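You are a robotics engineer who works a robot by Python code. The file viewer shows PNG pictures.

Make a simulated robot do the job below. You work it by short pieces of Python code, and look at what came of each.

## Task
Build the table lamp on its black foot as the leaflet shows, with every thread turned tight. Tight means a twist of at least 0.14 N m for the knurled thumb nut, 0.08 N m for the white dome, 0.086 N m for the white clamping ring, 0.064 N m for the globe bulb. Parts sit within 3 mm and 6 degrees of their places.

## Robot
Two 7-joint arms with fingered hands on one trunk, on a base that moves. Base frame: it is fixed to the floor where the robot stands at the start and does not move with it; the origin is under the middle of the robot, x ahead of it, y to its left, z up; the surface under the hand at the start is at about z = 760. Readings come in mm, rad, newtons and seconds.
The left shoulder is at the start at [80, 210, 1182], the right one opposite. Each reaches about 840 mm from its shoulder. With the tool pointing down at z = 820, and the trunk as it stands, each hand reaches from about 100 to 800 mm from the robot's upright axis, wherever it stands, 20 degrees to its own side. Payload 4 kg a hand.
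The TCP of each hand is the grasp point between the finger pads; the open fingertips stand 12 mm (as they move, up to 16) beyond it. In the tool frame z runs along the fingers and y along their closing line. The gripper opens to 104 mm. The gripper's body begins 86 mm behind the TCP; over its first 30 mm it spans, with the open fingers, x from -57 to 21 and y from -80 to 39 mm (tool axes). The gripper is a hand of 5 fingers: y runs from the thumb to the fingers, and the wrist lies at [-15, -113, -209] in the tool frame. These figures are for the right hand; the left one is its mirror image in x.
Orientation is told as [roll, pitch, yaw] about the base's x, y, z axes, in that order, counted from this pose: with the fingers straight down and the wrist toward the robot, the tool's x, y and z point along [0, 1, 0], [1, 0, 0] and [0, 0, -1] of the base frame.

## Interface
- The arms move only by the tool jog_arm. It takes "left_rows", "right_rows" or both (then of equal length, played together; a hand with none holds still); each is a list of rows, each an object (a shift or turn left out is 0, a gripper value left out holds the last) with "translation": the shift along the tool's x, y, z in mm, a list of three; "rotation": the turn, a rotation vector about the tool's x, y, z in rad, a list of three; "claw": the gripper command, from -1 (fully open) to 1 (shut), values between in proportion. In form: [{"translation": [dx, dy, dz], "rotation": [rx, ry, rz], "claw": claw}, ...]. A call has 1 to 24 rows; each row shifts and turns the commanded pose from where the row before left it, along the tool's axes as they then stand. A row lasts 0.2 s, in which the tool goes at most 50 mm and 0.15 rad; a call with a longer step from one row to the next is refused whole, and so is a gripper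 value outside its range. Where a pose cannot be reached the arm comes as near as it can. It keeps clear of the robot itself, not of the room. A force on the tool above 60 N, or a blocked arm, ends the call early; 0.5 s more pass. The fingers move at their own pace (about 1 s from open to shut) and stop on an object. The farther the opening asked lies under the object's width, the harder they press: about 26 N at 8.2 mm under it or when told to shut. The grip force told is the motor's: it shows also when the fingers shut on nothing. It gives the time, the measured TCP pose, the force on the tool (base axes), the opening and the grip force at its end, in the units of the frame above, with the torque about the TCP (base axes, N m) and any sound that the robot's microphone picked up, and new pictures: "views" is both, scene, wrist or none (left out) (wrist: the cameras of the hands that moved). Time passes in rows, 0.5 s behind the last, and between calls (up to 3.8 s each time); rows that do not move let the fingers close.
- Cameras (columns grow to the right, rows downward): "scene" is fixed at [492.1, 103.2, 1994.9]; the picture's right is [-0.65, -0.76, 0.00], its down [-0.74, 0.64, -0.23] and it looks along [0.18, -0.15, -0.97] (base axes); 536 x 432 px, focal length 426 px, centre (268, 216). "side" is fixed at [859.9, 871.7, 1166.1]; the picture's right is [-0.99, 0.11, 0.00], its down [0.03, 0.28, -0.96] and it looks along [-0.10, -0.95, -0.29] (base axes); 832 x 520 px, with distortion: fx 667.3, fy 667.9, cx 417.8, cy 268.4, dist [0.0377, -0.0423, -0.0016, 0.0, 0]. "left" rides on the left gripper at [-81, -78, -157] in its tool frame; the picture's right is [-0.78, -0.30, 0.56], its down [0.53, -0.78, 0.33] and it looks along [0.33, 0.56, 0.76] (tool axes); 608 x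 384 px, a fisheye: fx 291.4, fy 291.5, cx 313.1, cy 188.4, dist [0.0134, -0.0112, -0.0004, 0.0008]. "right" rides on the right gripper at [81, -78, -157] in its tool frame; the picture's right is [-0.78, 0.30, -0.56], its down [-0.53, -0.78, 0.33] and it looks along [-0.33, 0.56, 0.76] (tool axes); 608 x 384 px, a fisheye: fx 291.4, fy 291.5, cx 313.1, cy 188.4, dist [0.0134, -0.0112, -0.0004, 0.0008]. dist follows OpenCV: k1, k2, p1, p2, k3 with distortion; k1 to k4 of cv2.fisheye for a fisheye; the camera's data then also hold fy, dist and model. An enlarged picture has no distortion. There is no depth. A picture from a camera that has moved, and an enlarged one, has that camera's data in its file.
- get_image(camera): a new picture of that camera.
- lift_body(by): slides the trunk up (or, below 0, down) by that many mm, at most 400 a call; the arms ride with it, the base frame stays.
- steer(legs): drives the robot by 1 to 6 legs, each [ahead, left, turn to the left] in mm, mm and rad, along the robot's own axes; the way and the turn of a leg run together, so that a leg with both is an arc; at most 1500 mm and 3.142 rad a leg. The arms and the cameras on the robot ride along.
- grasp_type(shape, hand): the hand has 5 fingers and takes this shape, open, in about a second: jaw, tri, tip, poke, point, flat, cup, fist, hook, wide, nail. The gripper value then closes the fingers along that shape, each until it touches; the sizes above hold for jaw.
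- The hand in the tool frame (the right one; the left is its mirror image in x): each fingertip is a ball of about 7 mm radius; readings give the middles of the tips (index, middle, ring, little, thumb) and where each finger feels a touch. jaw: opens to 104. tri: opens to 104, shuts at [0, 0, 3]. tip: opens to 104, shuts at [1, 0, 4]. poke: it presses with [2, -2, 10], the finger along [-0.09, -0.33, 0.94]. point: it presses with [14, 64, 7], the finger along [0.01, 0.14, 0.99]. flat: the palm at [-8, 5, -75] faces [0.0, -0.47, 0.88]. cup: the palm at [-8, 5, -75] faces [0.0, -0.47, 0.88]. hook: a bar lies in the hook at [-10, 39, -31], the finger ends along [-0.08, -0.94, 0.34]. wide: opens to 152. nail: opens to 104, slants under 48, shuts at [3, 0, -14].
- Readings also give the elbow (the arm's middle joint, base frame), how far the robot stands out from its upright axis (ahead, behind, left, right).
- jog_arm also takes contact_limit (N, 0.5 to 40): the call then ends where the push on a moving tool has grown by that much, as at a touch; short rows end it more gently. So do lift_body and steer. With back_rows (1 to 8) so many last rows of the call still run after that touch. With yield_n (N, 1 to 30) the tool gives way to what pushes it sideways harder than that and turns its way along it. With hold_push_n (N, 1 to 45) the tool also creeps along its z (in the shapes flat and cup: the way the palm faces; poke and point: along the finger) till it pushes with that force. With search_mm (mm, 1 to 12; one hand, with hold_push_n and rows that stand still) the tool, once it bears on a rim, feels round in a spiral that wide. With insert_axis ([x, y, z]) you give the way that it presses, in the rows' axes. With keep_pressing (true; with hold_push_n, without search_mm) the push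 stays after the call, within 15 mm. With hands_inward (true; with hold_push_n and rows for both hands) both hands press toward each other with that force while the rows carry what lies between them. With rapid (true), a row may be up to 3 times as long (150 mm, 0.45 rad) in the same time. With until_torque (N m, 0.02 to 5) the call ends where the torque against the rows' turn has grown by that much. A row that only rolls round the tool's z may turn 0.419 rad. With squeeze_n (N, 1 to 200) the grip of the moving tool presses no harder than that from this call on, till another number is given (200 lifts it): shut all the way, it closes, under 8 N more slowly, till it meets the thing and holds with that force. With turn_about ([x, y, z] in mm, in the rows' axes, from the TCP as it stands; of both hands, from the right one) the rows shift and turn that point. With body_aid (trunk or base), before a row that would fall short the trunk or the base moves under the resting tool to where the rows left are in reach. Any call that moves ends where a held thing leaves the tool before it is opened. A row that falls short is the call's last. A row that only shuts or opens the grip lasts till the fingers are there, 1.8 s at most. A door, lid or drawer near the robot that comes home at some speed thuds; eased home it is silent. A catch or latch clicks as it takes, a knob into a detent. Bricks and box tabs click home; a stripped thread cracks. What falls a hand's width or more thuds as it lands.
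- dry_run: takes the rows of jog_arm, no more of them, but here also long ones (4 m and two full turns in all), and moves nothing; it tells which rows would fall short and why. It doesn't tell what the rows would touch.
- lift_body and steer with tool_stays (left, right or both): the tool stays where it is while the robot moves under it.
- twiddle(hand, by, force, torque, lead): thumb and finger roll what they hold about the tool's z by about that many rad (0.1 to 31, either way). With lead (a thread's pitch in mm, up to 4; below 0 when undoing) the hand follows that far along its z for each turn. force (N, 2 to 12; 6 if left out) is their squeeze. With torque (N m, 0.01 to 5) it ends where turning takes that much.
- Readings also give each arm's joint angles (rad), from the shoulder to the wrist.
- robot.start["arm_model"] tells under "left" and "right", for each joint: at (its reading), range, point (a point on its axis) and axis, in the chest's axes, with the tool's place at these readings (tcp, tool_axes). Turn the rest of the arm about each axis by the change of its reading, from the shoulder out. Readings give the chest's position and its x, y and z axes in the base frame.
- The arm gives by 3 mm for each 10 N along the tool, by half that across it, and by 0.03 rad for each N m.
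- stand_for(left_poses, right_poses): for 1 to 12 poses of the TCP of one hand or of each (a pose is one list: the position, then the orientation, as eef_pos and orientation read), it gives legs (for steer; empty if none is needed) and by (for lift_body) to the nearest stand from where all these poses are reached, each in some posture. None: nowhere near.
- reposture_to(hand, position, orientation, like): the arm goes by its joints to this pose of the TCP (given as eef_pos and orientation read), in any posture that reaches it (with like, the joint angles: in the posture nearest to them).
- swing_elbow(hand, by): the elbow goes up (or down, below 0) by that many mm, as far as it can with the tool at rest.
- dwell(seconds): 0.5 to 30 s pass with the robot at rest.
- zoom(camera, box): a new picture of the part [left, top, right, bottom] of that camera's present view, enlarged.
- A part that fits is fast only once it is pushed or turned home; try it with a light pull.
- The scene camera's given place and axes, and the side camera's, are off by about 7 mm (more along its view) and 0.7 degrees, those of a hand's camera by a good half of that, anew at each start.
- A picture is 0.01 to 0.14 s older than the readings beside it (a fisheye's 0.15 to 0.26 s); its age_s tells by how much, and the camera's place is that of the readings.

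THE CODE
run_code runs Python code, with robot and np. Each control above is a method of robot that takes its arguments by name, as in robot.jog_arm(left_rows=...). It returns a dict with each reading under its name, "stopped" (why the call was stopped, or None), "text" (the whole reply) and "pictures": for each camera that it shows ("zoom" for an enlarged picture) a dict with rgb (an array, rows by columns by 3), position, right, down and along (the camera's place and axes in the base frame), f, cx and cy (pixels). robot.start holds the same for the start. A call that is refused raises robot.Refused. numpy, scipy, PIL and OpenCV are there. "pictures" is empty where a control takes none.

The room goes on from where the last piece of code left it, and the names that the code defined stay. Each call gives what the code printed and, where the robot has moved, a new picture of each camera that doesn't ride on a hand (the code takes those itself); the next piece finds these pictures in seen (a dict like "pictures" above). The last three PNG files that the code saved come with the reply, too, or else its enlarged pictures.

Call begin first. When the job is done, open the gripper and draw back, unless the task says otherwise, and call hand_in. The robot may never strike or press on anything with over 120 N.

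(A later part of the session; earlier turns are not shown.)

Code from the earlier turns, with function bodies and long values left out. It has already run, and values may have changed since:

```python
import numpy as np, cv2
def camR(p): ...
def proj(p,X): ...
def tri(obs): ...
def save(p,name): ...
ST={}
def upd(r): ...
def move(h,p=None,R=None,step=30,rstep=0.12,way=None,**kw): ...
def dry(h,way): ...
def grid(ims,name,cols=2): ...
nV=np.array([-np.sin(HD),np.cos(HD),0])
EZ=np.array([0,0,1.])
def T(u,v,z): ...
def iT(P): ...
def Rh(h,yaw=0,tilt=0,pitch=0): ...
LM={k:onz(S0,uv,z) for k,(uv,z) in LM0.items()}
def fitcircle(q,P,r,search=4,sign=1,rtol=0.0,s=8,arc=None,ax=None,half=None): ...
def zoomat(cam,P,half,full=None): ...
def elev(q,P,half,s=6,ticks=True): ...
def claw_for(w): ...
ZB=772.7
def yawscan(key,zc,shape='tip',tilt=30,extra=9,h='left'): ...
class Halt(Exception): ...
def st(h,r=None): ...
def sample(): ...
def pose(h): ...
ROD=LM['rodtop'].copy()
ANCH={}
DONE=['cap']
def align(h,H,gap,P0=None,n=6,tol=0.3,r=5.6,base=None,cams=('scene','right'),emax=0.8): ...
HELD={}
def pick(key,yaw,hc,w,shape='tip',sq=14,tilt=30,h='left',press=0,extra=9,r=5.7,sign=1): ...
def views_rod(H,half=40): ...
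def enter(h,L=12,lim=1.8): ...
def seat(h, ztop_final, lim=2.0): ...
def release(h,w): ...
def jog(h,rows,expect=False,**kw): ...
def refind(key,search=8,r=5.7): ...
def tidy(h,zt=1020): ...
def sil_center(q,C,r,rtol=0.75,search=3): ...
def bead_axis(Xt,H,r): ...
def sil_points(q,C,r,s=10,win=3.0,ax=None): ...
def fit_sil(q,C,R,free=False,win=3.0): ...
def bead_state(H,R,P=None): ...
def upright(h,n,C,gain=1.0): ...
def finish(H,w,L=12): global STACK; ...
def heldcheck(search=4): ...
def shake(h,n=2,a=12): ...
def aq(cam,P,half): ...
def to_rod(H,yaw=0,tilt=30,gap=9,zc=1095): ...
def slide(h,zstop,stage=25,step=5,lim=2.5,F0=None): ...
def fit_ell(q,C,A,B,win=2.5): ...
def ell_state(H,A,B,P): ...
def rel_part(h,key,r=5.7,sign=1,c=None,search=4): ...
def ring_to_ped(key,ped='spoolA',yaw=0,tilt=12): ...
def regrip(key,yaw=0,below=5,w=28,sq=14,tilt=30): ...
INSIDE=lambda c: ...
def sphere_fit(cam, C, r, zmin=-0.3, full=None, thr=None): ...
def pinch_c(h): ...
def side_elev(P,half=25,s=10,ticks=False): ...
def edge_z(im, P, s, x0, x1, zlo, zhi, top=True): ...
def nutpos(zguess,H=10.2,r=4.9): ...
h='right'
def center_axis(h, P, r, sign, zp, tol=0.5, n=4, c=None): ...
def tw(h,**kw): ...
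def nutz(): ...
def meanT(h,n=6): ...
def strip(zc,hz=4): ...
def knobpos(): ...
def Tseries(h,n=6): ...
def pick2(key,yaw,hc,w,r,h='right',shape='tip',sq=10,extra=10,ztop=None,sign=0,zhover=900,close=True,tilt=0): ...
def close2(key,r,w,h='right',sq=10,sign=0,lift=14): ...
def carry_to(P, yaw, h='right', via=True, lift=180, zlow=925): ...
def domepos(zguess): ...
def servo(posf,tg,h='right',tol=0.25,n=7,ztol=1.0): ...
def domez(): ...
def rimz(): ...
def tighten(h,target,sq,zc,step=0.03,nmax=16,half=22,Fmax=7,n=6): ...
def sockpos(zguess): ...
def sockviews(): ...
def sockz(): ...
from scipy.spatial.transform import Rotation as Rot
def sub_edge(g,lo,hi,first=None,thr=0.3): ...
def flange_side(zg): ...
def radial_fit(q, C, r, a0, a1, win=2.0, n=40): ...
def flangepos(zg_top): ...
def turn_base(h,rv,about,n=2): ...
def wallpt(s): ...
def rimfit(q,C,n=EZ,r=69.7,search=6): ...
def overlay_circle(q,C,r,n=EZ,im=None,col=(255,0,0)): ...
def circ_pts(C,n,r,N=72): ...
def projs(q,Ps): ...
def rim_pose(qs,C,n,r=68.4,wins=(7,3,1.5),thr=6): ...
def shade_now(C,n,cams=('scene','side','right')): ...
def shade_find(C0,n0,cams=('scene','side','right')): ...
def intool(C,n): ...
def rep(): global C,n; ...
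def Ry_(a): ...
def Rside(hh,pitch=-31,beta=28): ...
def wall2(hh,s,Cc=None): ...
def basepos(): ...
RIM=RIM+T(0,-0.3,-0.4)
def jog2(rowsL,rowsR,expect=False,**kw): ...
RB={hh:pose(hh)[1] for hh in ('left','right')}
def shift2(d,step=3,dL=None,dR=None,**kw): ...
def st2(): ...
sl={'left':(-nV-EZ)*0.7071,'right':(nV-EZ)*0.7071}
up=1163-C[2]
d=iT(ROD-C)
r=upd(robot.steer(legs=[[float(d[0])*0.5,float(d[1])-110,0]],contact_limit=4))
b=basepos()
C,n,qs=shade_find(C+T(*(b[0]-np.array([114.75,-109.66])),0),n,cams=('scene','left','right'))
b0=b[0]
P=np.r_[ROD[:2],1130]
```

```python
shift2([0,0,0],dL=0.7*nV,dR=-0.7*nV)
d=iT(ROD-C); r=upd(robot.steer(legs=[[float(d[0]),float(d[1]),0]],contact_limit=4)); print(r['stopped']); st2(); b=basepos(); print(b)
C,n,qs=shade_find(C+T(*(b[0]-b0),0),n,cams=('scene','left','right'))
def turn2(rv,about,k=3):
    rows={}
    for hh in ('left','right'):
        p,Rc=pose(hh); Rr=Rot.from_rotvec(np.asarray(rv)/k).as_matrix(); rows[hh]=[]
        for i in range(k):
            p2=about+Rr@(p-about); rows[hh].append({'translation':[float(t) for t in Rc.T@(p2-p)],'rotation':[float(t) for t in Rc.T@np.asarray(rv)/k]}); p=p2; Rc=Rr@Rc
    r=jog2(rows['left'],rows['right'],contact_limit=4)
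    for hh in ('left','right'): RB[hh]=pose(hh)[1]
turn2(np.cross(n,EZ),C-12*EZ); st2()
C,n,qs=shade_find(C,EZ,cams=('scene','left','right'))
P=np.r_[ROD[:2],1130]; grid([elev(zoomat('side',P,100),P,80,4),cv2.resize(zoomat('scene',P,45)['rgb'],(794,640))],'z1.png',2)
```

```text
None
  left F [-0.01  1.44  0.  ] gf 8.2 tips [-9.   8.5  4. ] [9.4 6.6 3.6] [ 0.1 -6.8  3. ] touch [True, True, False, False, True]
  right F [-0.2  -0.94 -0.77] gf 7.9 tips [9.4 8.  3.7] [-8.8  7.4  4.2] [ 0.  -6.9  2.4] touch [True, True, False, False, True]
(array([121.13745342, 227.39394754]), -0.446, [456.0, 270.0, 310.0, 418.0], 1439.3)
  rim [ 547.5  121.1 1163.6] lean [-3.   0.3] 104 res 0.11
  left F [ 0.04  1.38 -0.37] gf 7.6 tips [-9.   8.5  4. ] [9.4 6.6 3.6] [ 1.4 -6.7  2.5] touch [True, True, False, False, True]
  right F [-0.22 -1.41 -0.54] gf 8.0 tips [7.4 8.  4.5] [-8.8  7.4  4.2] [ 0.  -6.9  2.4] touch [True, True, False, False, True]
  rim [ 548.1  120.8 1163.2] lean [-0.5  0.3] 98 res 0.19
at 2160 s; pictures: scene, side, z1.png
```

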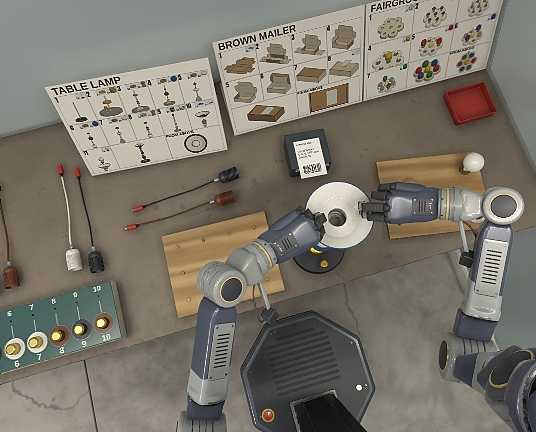

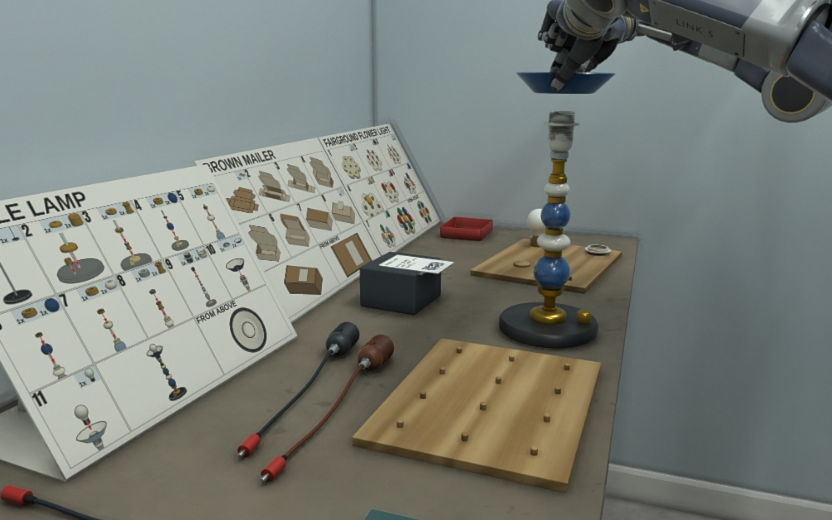

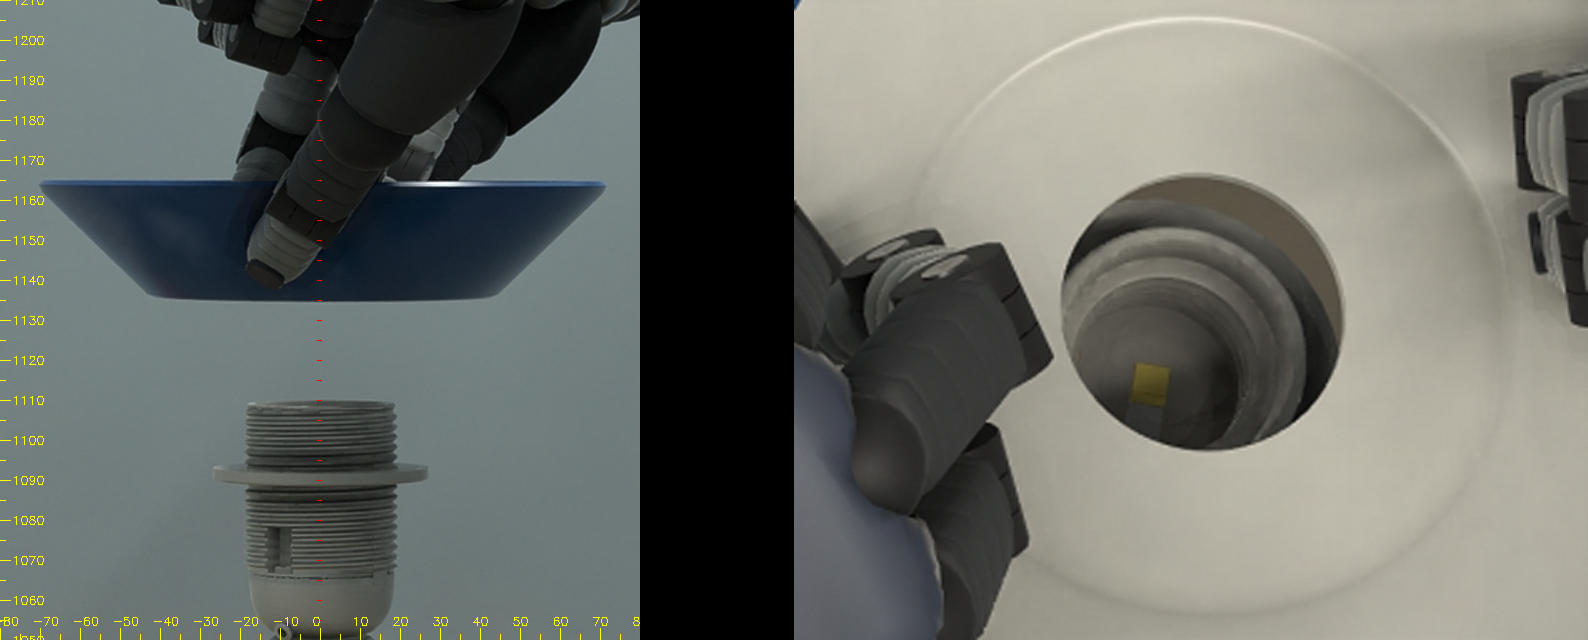

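```python
SOCK=np.r_[ROD[:2],1109.5]+T(0.3,-0.05,0)
def shadehole(zb_guess):
    P=np.r_[ROD[:2],zb_guess+5]; im,q=side_elev(P,50,8)
    zs=[edge_z(im,P,8,x-1,x+1,zb_guess-5,zb_guess+5,top=False) for x in (-33,34)]
    el=np.arctan2(1166-zb_guess,1047); zb=np.mean(zs)+27*np.tan(el)+0.6
    qs=aq('scene',np.r_[ROD[:2],zb],32); X,rr,sc,vis=fitcircle(qs,np.r_[ROD[:2],zb+1.2],19.6,3,0,rtol=0.04,s=10)
    print('  bottom %.1f'%zb,'hole off',iT(X-SOCK)[:2].round(2),'r %.2f sc %.2f'%(rr,sc)); return X,zb,qs
X,zb,qs=shadehole(1136)
r=upd(robot.lift_body(by=float(1111.8-zb),contact_limit=2.5)); print(r['stopped'])
for i in range(6):
    X,zb,qs=shadehole(1112); d=SOCK-X; d[2]=0
    if np.linalg.norm(d)<0.3: break
    shift2(d*0.7,contact_limit=2.5)
st2()
P=np.r_[ROD[:2],1112]; grid([side_elev(P,50,6,True)[0],cv2.resize(qs['rgb'],(744,600))],'z1.png',2)
```

```text
bottom 1136.3 hole off [-0.04  0.47] r 19.66 sc 1.34
None
  bottom 1111.6 hole off [-0.68  0.87] r 19.51 sc 1.90
  bottom 1111.4 hole off [-0.56  0.95] r 19.51 sc 1.80
  bottom 1111.4 hole off [ 0.08 -0.01] r 19.51 sc 1.67
  left F [-0.    1.35 -0.6 ] gf 8.0 tips [-9.   8.5  4. ] [9.6 7.6 4.2] [ 0.  -7.6  2.9] touch [True, True, False, False, True]
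  right F [-0.15 -1.33 -0.24] gf 8.1 tips [8.8 8.3 3.2] [-8.7  6.1  4.5] [ 0.  -6.9  2.4] touch [True, True, False, False, True]
at 2164 s; pictures: scene, side, z1.png
```

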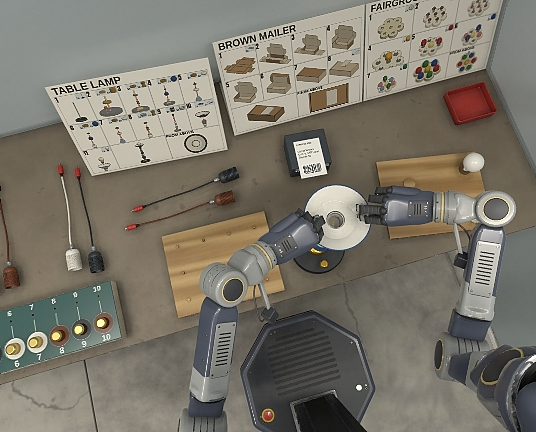

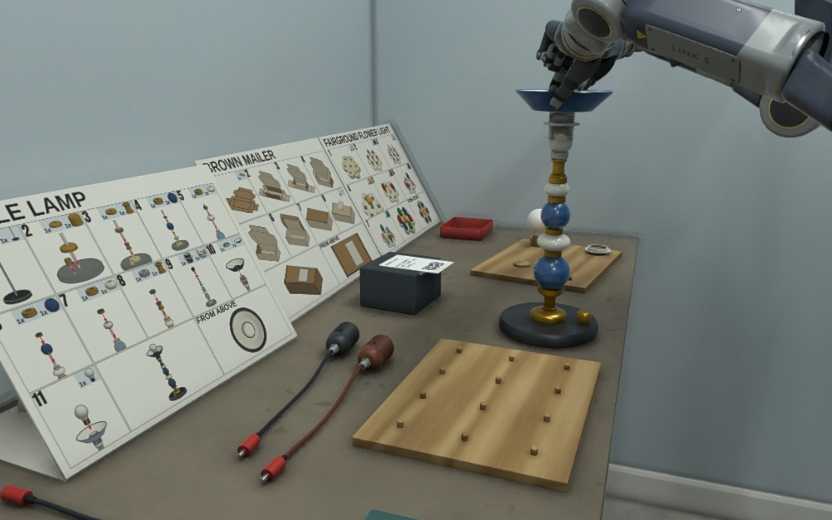

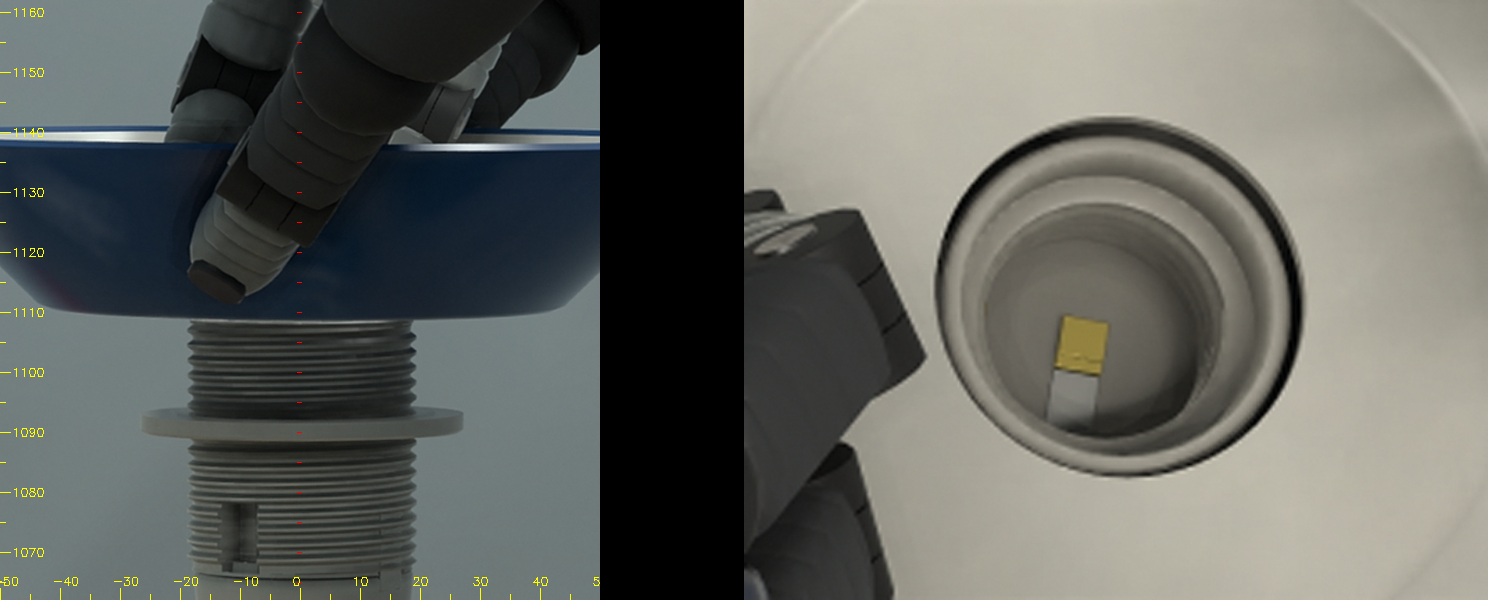

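```python
zb=1111.4
for dz in (5,6,5,3):
    r=upd(robot.lift_body(by=-dz,contact_limit=2)); print(dz,r['stopped']); st2()
    X,zb,qs=shadehole(max(zb-dz,1094))
    if r['stopped'] or zb<1094: break
P=np.r_[ROD[:2],1100]; grid([side_elev(P,50,6,True)[0],cv2.resize(qs['rgb'],(744,600))],'z1.png',2)
```

```text
5 None
  left F [-0.1   1.23 -0.02] gf 8.4 tips [-9.   8.5  4. ] [9.6 7.6 4.2] [ 0.  -7.6  2.9] touch [True, True, False, False, True]
  right F [-0.05 -0.68  0.12] gf 8.0 tips [8.8 8.3 3.2] [-8.7  6.1  4.5] [ 0.  -6.9  2.4] touch [True, True, False, False, True]
  bottom 1106.4 hole off [ 0.36 -0.49] r 19.66 sc 1.79
6 None
  left F [ 0.32  0.77 -0.01] gf 8.5 tips [-9.   8.5  4. ] [9.6 7.6 4.2] [ 1.4 -6.8  3.1] touch [True, True, False, False, True]
  right F [ 0.05 -0.83 -0.49] gf 7.9 tips [8.3 6.7 4. ] [-8.7  6.1  4.5] [ 0.  -6.9  2.4] touch [True, True, False, False, True]
  bottom 1100.4 hole off [ 1.   -1.33] r 19.31 sc 1.03
5 None
  left F [ 0.15  0.29 -0.48] gf 8.0 tips [-9.   8.5  4. ] [9.6 7.6 4.2] [ 1.4 -6.8  3.1] touch [True, True, False, False, True]
  right F [ 0.08 -0.25 -0.73] gf 8.0 tips [8.3 6.7 4. ] [-8.7  6.1  4.5] [ 0.  -6.9  2.4] touch [True, True, False, False, True]
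  bottom 1095.6 hole off [ 0.4  -0.61] r 19.81 sc 0.99
3 the force on the tool changed by as much as was asked; the commanded pose is now the measured one
  left F [0.54 0.18 0.96] gf 8.0 tips [-8.8  7.7  4.4] [9.3 6.7 3.6] [ 0.2 -6.7  2.9] touch [True, True, False, False, True]
  right F [ 0.29  0.34 -0.21] gf 8.2 tips [8.5 7.9 3.9] [-8.8  7.1  3.8] [-1.7 -6.8  3.3] touch [True, True, False, False, True]
  bottom 1094.0 hole off [ 2.2  -2.57] r 19.46 sc 0.86
at 2171 s; pictures: scene, side, z1.png
```

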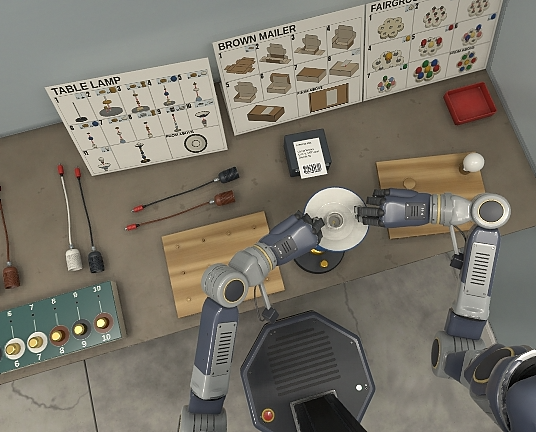

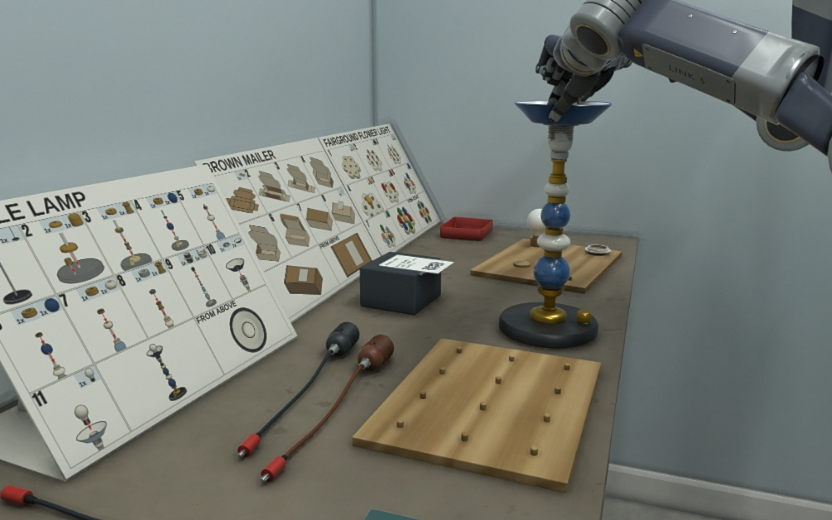

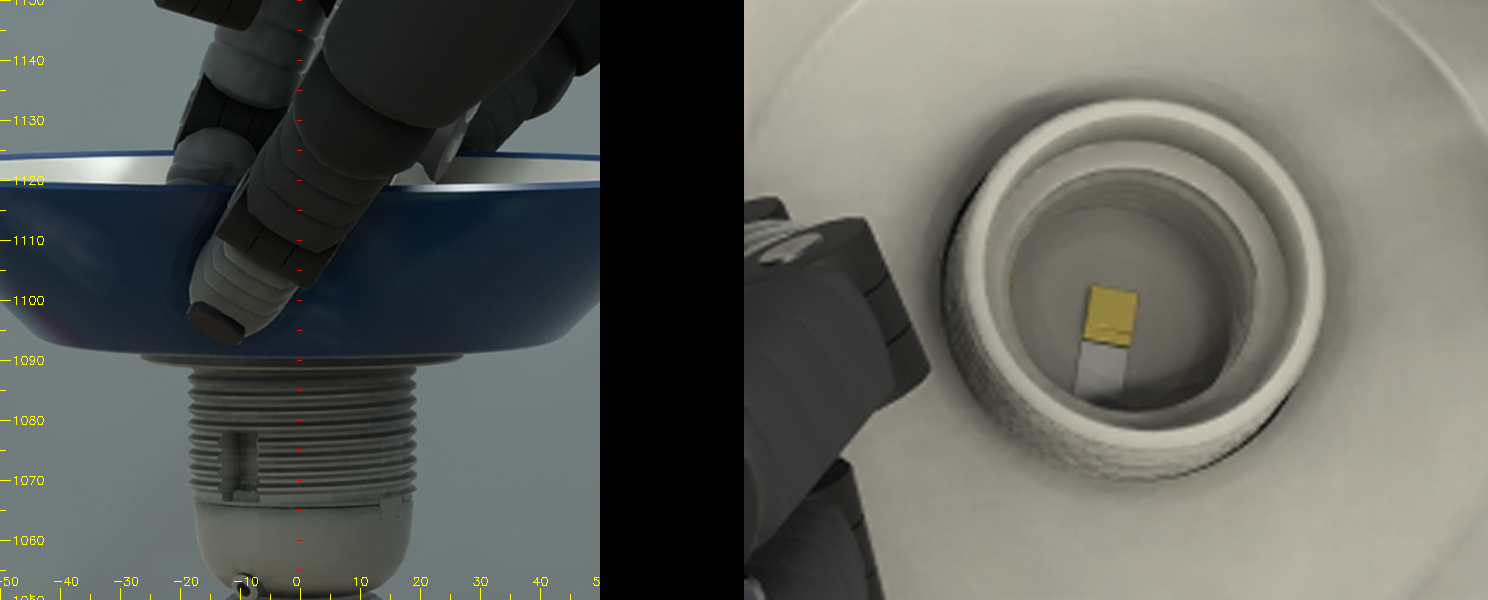

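```python
jog2([{'claw':claw_for(15)}],[{'claw':claw_for(15)}],squeeze_n=200); st2()
shift2([0,0,0],step=3,dL=-42*sl['left'],dR=-42*sl['right'],contact_limit=1.5)
shift2([0,0,0],step=10,dL=50*nV+25*EZ,dR=-50*nV+25*EZ,contact_limit=3); DONE.append('shade')
C,n,qs=shade_find(np.r_[ROD[:2],1121],EZ,cams=('scene','left','right'))
qs_=aq('scene',SOCK,32); X,rr_,sc,vis=fitcircle(qs_,SOCK+0.5*EZ,16.7,3,0,rtol=0.03,s=10); print('socket',iT(X-SOCK).round(2),sc)
P=np.r_[ROD[:2],1100]; save(elev(zoomat('side',P,90),P,80,5),'z1.png'); print(basepos())
```

```text
left F [-0.4  -0.08 -0.38] gf 0.1 tips [-9.  14.   3.8] [ 8.3 13.6  4.4] [ -0.2 -16.2   3.1] touch []
  right F [-0.1  -0.04  0.25] gf 0.1 tips [ 8.1 14.1  3.6] [-9.1 14.8  4.4] [ -0.9 -15.7   3.1] touch []
  rim [ 549.4  119.4 1120.4] lean [-0.   0.2] 178 res 0.21
socket [ 0.3  -0.02  0.5 ] 0.9631638555734546
(array([121.13745342, 227.39394754]), -0.446, [461.0, 270.0, 359.0, 497.0], 1396.4)
at 2180 s; pictures: scene, side, z1.png
```

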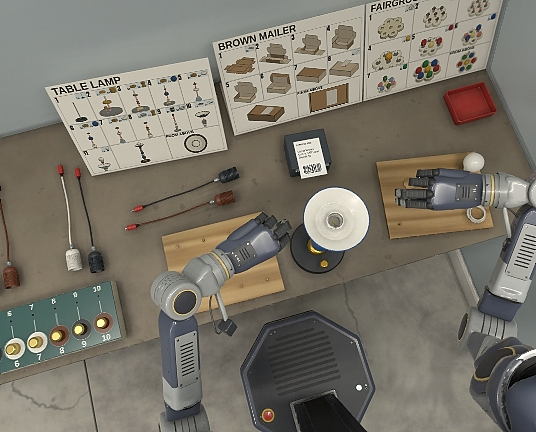

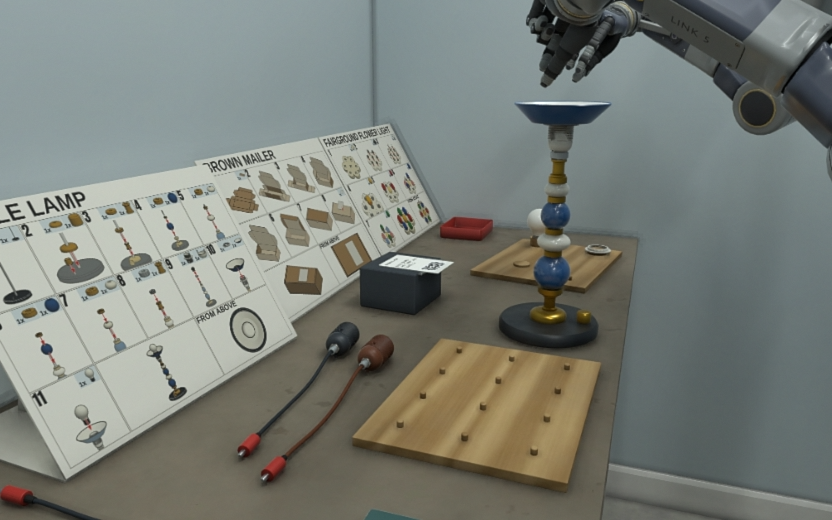

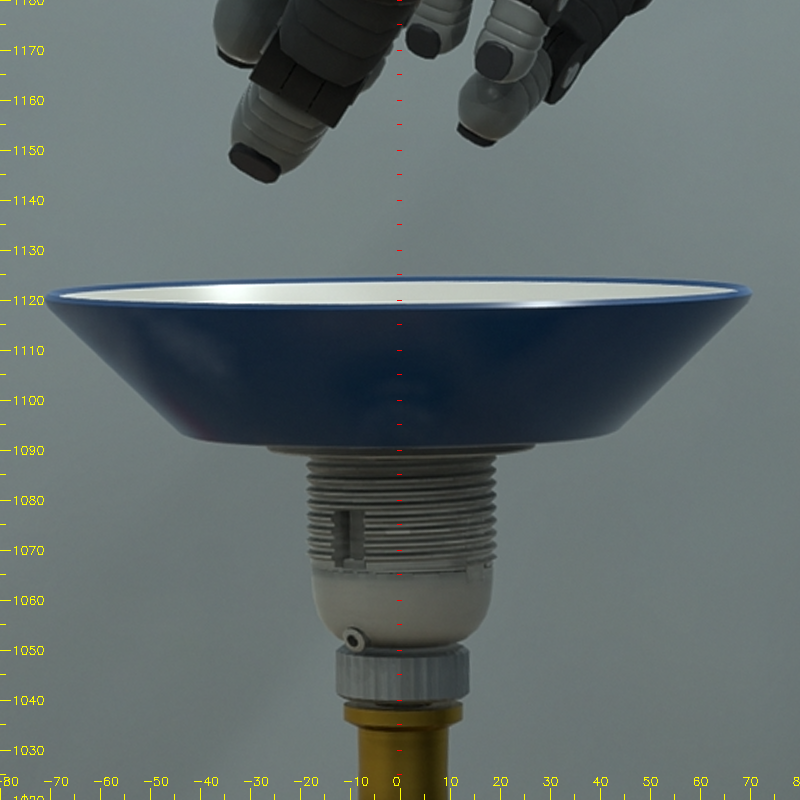

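```python
way=[(T(500,340,1170),Rh('left',-35,30)),(T(470,380,1140),Rh('left',-25,30))]
print(dry('left',way)[:40]); move('left',way=way,step=20); tidy('left',1180)
upd(robot.grasp_type(shape='tip',hand='left')); jog('left',[{'claw':claw_for(30)}])
way=[(T(530,-150,1160),Rh('right',40,0,-10)),(T(520,-330,1080),Rh('right',0,0))]
print(dry('right',way)[:40]); move('right',way=way,step=25); print(ST['right_joint angles'],iT(ST['right_elbow']).round())
r=upd(robot.lift_body(by=-166,contact_limit=5)); print(r['stopped'],basepos())
upd(robot.grasp_type(shape='tip',hand='right')); jog(h,[{'claw':claw_for(58)}],squeeze_n=200)
move(h,T(516,-357,860),Rh(h,0,0),step=15)
P=T(516,-357,785)
save(elev(zoomat('side',P,42),P,36,10),'z1.png'); save(zoomat('right',P,42),'z2.png'); save(zoomat('scene',P,42),'z3.png')
```

```text
every row is in reach
left fingertips at
  elbow [ 192.  524. 1112.] [1.443, 0.312, -1.138, 2.14, 1.094, -1.745, -0.033]
every row is in reach
right fingertips a
[1.382, 0.66, -0.489, 1.4, 0.796, -1.529, -0.759] [ 226. -149. 1151.]
None (array([121.13745342, 227.39394754]), -0.446, [453.0, 270.0, 360.0, 626.0], 1232.8)
at 2205 s; pictures: scene, side, z1.png, z2.png, z3.png
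```

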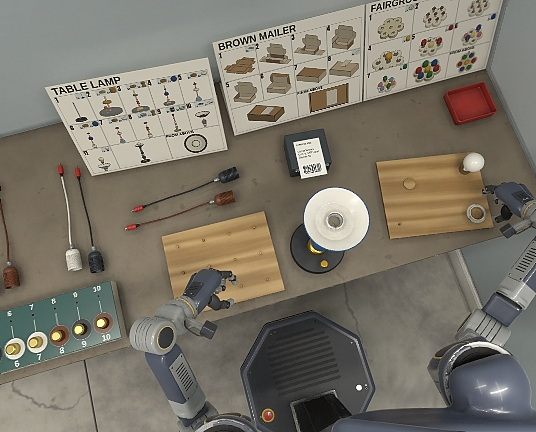

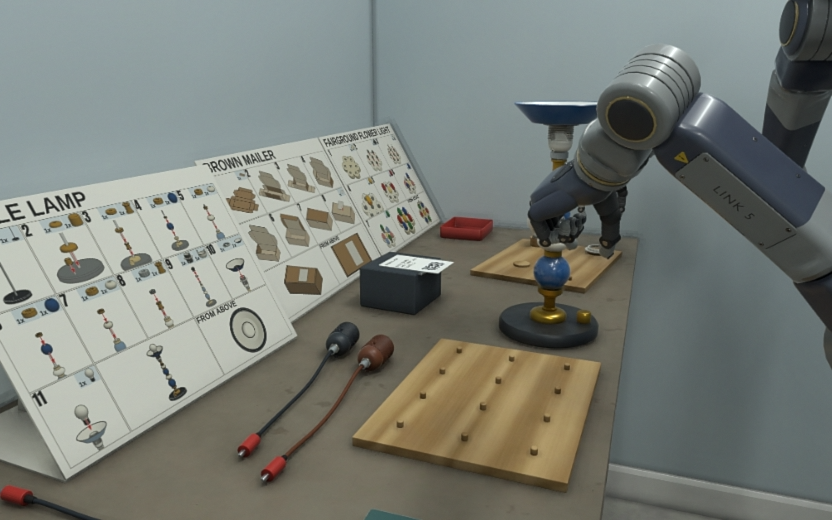

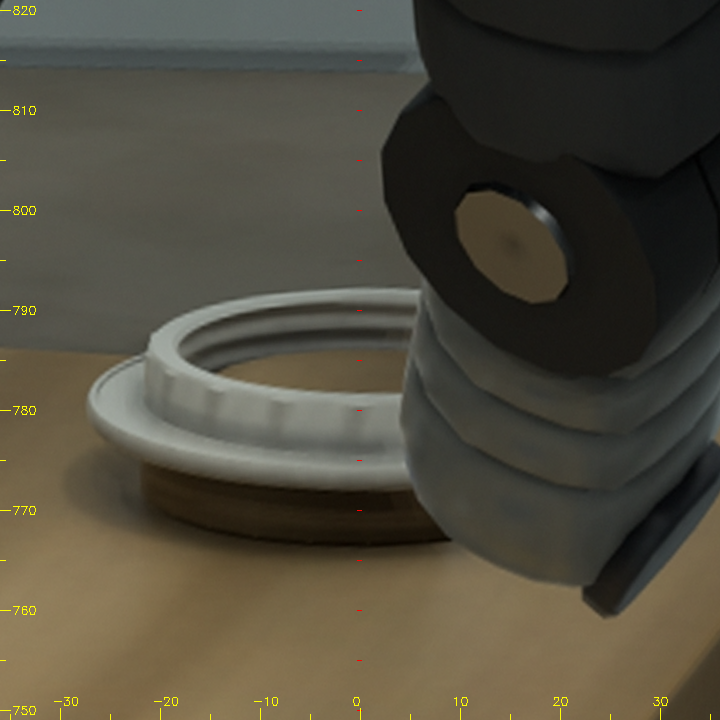

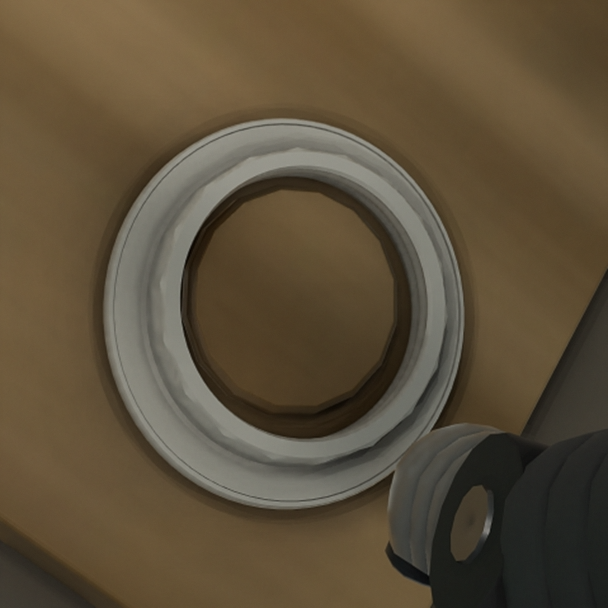

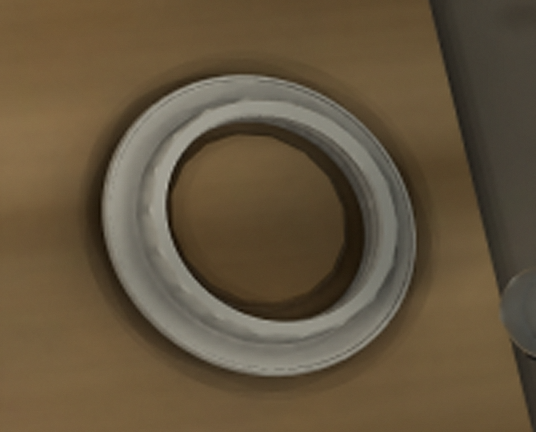

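```python
for nm,z,r_ in [('inner top',786.7,18.3),('flange',780.3,27.3)]:
    obs=[]
    for cam in ('scene','right'):
        P=T(516,-357,z); q=zoomat(cam,P,36); X,rr_,sc,vis=fitcircle(q,P,r_,4,0,rtol=0.06,s=8); obs.append((q,proj(q,X))); print(nm,cam,iT(X).round(2),'r %.2f sc %.2f'%(rr_,sc))
        if nm=='inner top' and cam=='scene': LM['clamp']=X; RCL=rr_
    print(iT(tri(obs)[0]).round(1))
def pinch_c(h):
    s=ST[h+'_shape']
    if s=='nail': return np.array([2.4 if h=='right' else -2.4,0,-14.6])
    if s=='tri': return np.array([0,-0.8,3.5])
    return np.array([0.1,0,3.7]) if h=='left' else np.array([0.3,-0.6,3.3])
yawscan('clamp',ZB+8,'tri',0,extra=10,h='right')
pick2('clamp',10,11.5,54.6,RCL,shape='tri',ztop=790,zhover=860,extra=10)
save(zoomat('right',LM['clamp'],50),'z1.png'); st(h)
```

```text
inner top scene [ 513.78 -356.38  786.7 ] r 18.34 sc 1.08
inner top right [ 511.7 -354.3  786.7] r 18.19 sc 1.24
[ 513.  -355.6  785.9]
flange scene [ 514.94 -355.9   780.3 ] r 27.29 sc 0.85
flange right [ 512.38 -354.22  780.3 ] r 26.99 sc 0.89
[ 514.3 -356.1  777.8]
clamp -80:89 -70:80 -60:71 -50:63 -40:57 -30:53 -20:51 -10:46 0:45 10:47 20:52 30:60 40:58 50:55 60:55 70:57 80:61
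  err uv [-1.03 -1.05] top above pinch -13.2
  err uv [-0.12 -1.14] top above pinch -13.0
  err uv [0.04 0.09] top above pinch -13.1
  axis err uv [0.65 1.46] pinch z 784.1
  axis err uv [ 0.54 -0.63] pinch z 784.0
  axis err uv [ 0.48 -0.11] pinch z 784.6
right pos [ 309.5 -543.2  788.2] ori [ 0.001 -0.002 -0.276] F [0.2, -0.5, 0.4] T [-0.01, -0.03, -0.03] open 63.7 gf 0.0
   tips [8.7, 38.4, 4.4] [-9.1, 39.9, 4.4] [0.7, -39.9, 3.6] touch None meanF None
at 2215 s; pictures: scene, side, z1.png
```

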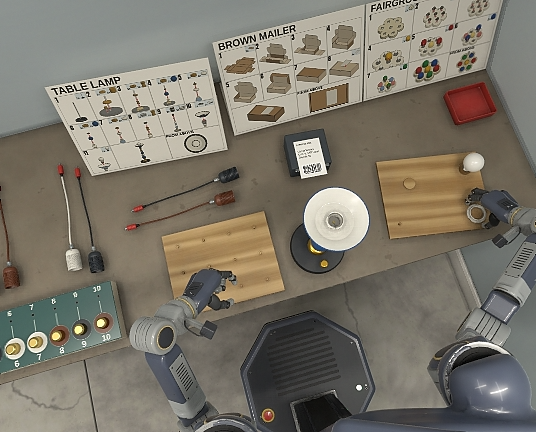

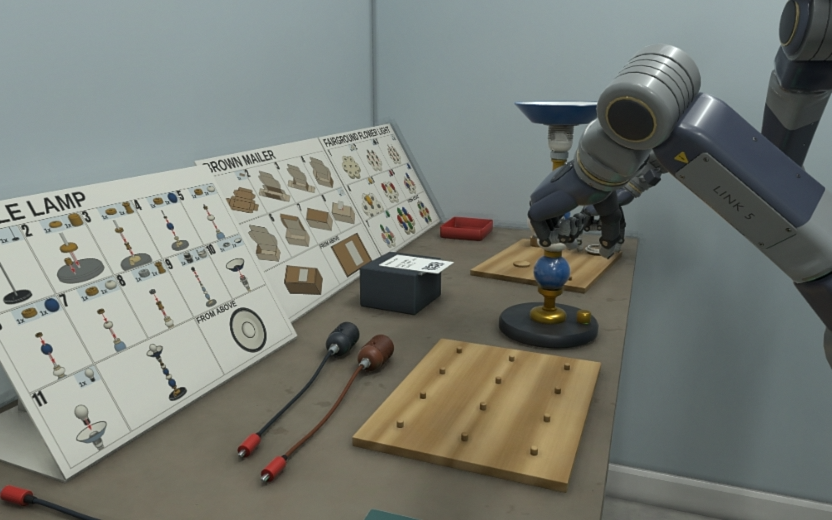

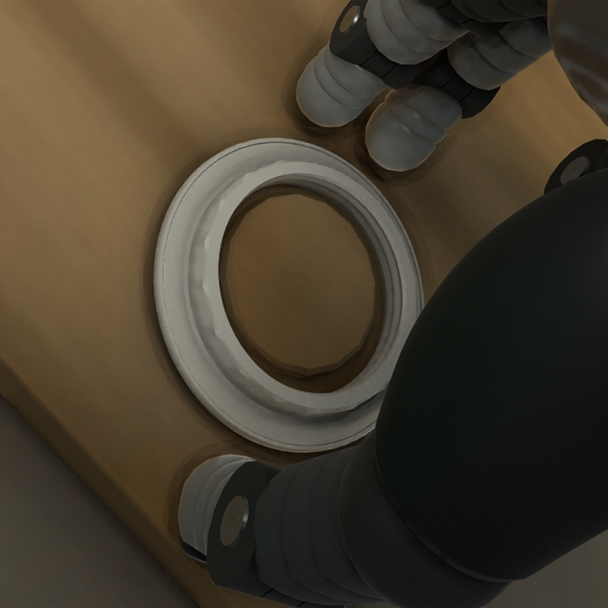

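```python
rr=jog(h,[{'translation':[0,0,0.7]}]*12,contact_limit=1.6,expect=True); st(h,rr)
e,Rc,ct=rel_part(h,'clamp',RCL,0); print(iT(e).round(2))
rr=jog(h,[{}]*3,hold_push_n=1.5,expect=True); st(h,rr)
e,Rc,ct=rel_part(h,'clamp',RCL,0); print(iT(e).round(2))
rr=jog(h,[{'claw':1}],squeeze_n=3,hold_push_n=1.5,expect=True); st(h,rr)
close2('clamp',RCL,54.6,sq=7,lift=8)
p,Rc=pose(h); C=p+Rc@HELD['c']; save(zoomat('right',C,50),'z1.png')
```

```text
STOPPED: stopped in row 9 (right hand): the force on the tool changed by as muc
right pos [ 309.6 -542.7  783.5] ori [ 0.001 -0.004 -0.276] F [1.0, 0.1, 0.1] T [-0.01, -0.02, 0.0] open 63.5 gf 0.0
   tips [8.7, 38.4, 4.4] [-9.1, 39.9, 4.4] [0.7, -39.9, 3.6] touch [None, [-12.9, 38.9, 11.9], None, None, None] meanF None
[-0.51  0.28  6.35]
right pos [ 309.6 -542.8  783.2] ori [-0.001 -0.006 -0.276] F [0.3, -0.3, 1.7] T [-0.03, -0.08, -0.01] open 63.9 gf 0.0
   tips [8.7, 38.4, 4.4] [-8.6, 39.2, 3.6] [0.7, -39.9, 3.6] touch [None, [-12.0, 38.9, 12.5], None, None, None] meanF [0.01, 0.15, 1.2]
[-0.69  0.14  6.63]
right pos [ 309.5 -542.6  783.2] ori [-0.001 -0.002 -0.276] F [0.0, -0.9, 1.3] T [-0.05, 0.0, -0.01] open 53.4 gf 0.8
   tips [8.8, 31.8, 3.7] [-8.3, 33.4, 4.7] [-0.1, -35.5, 3.0] touch [[6.8, 26.7, 4.4], [-10.7, 29.6, 9.5], None, None, [1.5, -33.3, 7.0]] meanF None
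right pos [ 309.3 -542.8  783.4] ori [ 0.001 -0.002 -0.276] F [0.6, 0.5, 2.0] T [0.0, 0.04, -0.02] open 50.8 gf 7.2
   tips [8.8, 31.8, 3.7] [-9.1, 32.3, 4.2] [0.2, -33.5, 3.6] touch [[8.0, 28.9, 4.5], [-8.4, 28.4, 4.5], None, None, [1.4, -31.5, 4.7]] meanF [-0.33, 0.32, 2.72]
  feature in tool [ 0.7  -1.15 -2.97] above pinch 6.5
   held top in tool [ 0.6  -1.13 -2.97] sc 1.08 open 50.7
  weight [-0.24 -0.17 -0.32]
at 2223 s; pictures: scene, side, z1.png
```

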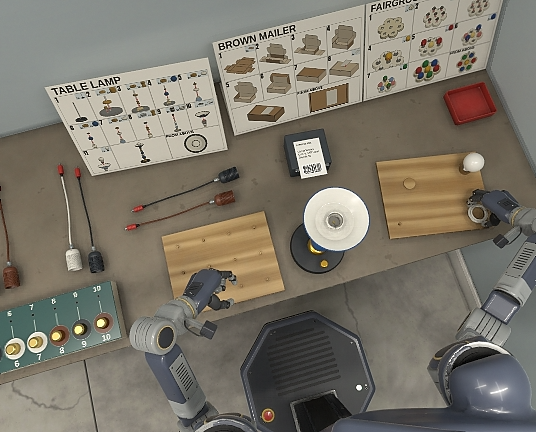

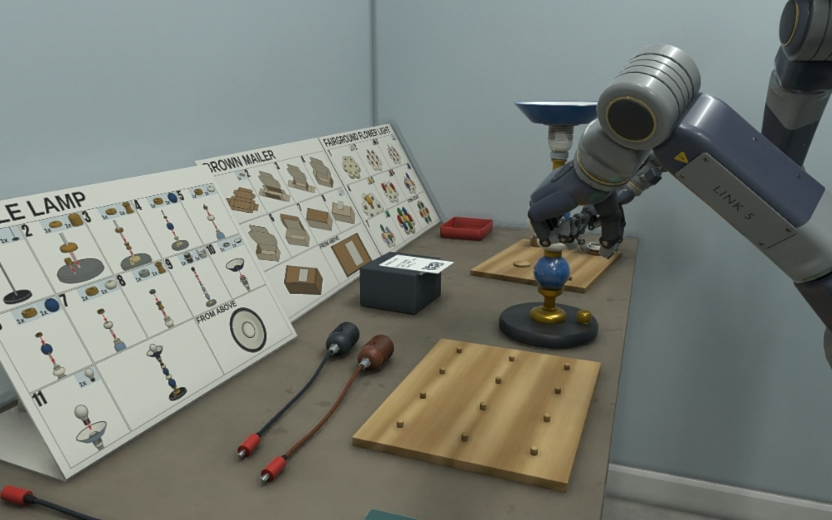

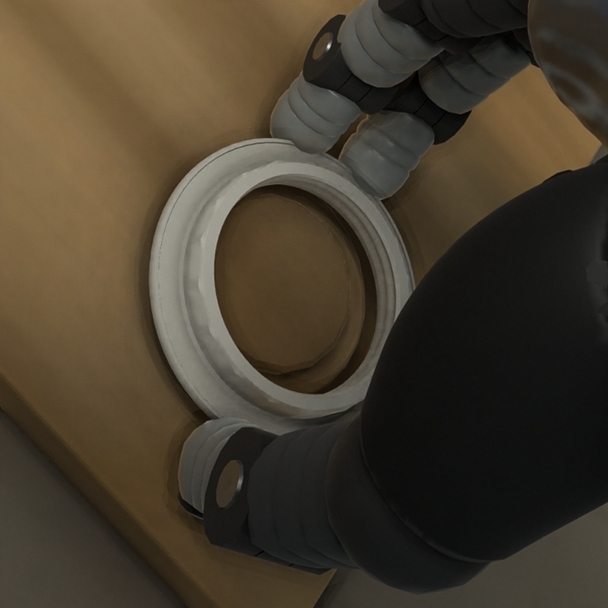

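```python
upd(robot.dwell(seconds=4)); heldcheck()
carry_to(np.r_[SOCK[:2],1142],15,zlow=930,lift=185)
move('left',T(470,290,1150),Rh('left',-35,35),step=20); print(ST['left_joint angles'],iT(ST['left_elbow']).round())
P=np.r_[ROD[:2],1130]
grid([side_elev(P,45,7,True)[0],zoomat('scene',P,45)['rgb'],zoomat('left',P-10*EZ,50)['rgb']],'z1.png',3)
```

```text
held top in tool [ 0.44 -1.1  -2.97] sc 1.08 open 50.7
   held top in tool [ 0.42 -1.14 -2.97] sc 0.79 open 50.7
   held top in tool [ 0.24 -1.22 -2.97] sc 0.66 open 50.4
[ 0.24 -1.22 -2.97] [0.646, 0.391, -1.012, 2.128, 0.222, -1.672, 0.279] [ 273.  -60. 1138.]
[1.15, 0.321, -1.203, 2.063, 1.061, -1.597, 0.063] [ 217.  524. 1132.]
at 2243 s; pictures: scene, side, z1.png
```

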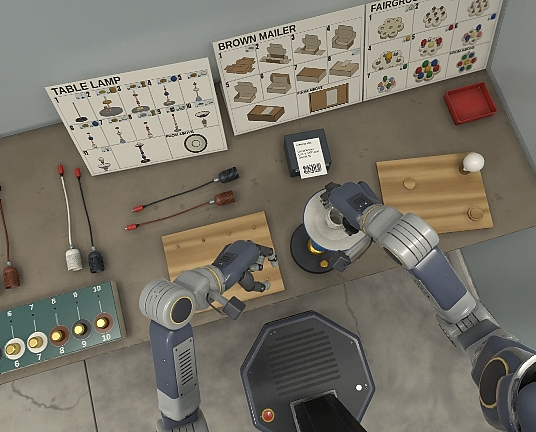

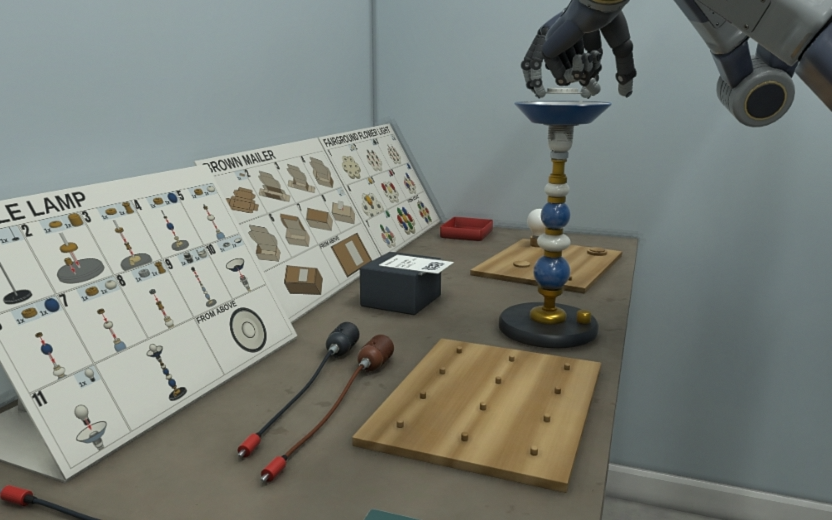

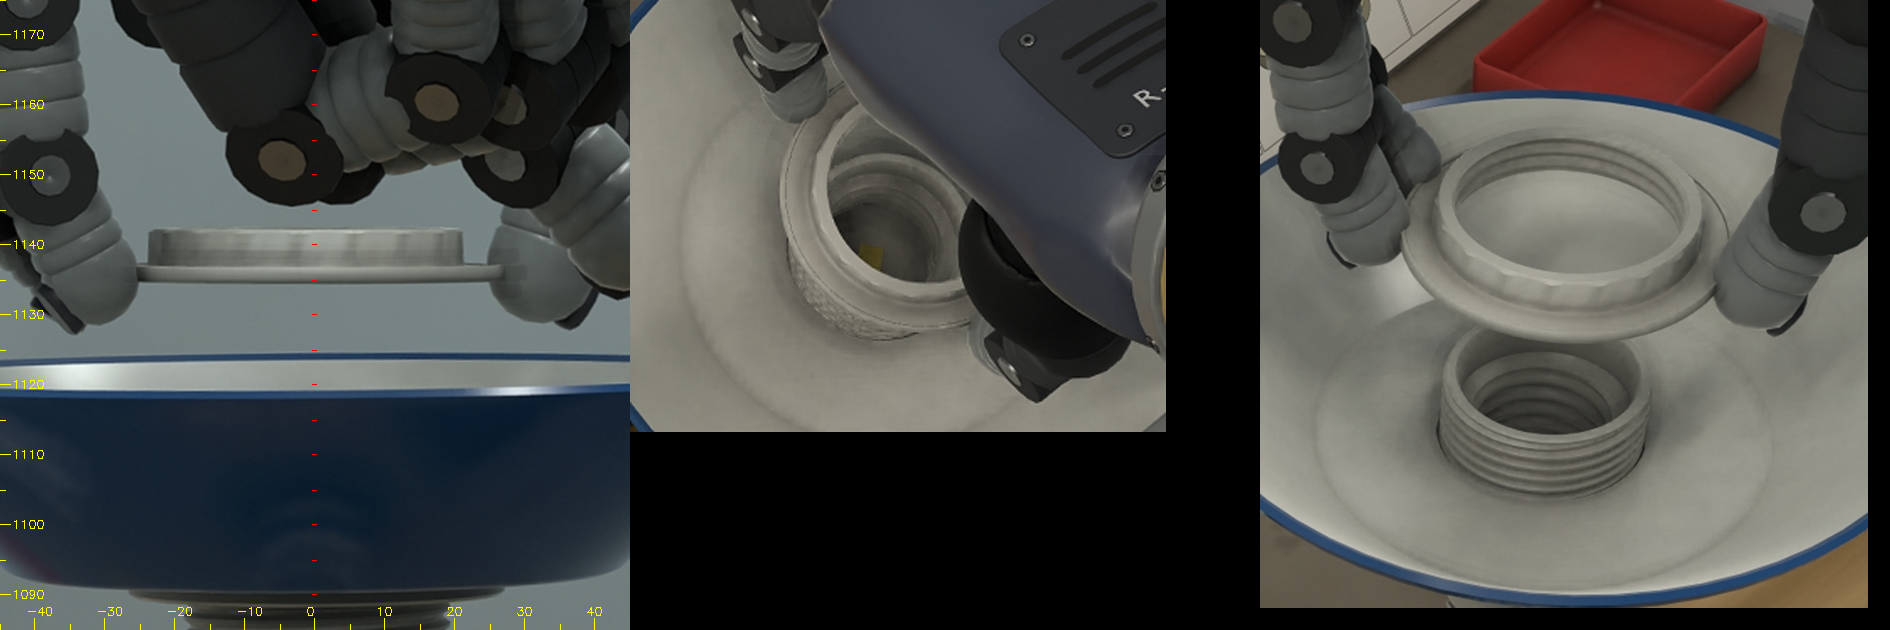

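```python
SOCK=SOCK+T(0.3,-0.08,0)
q=zoomat('left',SOCK,30); X,rr_,sc,vis=fitcircle(q,SOCK,16.7,4,0,rtol=0.03,s=10); print('left sees socket',iT(X-SOCK).round(2),rr_,sc)
ANCH['left']=(SOCK-X,q['position'].copy(),camR(q))
def ringpos(zg,r=18.3):
    P=np.r_[SOCK[:2],zg]; obs=[]; scs=[]; vs=[]
    for cam in ('scene','left'):
        q=aq(cam,P,36); X,rr,sc,vis=fitcircle(q,P,r,5,0,rtol=0.0,s=8); obs.append((q,proj(q,X))); scs.append(sc); vs.append(cv2.resize(vis,(500,500)))
    X,e=tri(obs); print('     e %.2f'%e[0],np.round(scs,2)); return X,r,min(scs)+0.2,np.hstack(vs)
X,_,_,v2=ringpos(1142.5); print(iT(X-SOCK).round(2))
save(np.hstack([cv2.resize(vis,(500,500)),v2]),'z1.png')
```

```text
left sees socket [-1.34 -0.82  0.  ] 16.770000000000003 0.7699065832954746
     e 0.37 [0.55 0.59]
[ 1.73 -1.33 33.77]
at 2243 s; pictures: z1.png
```

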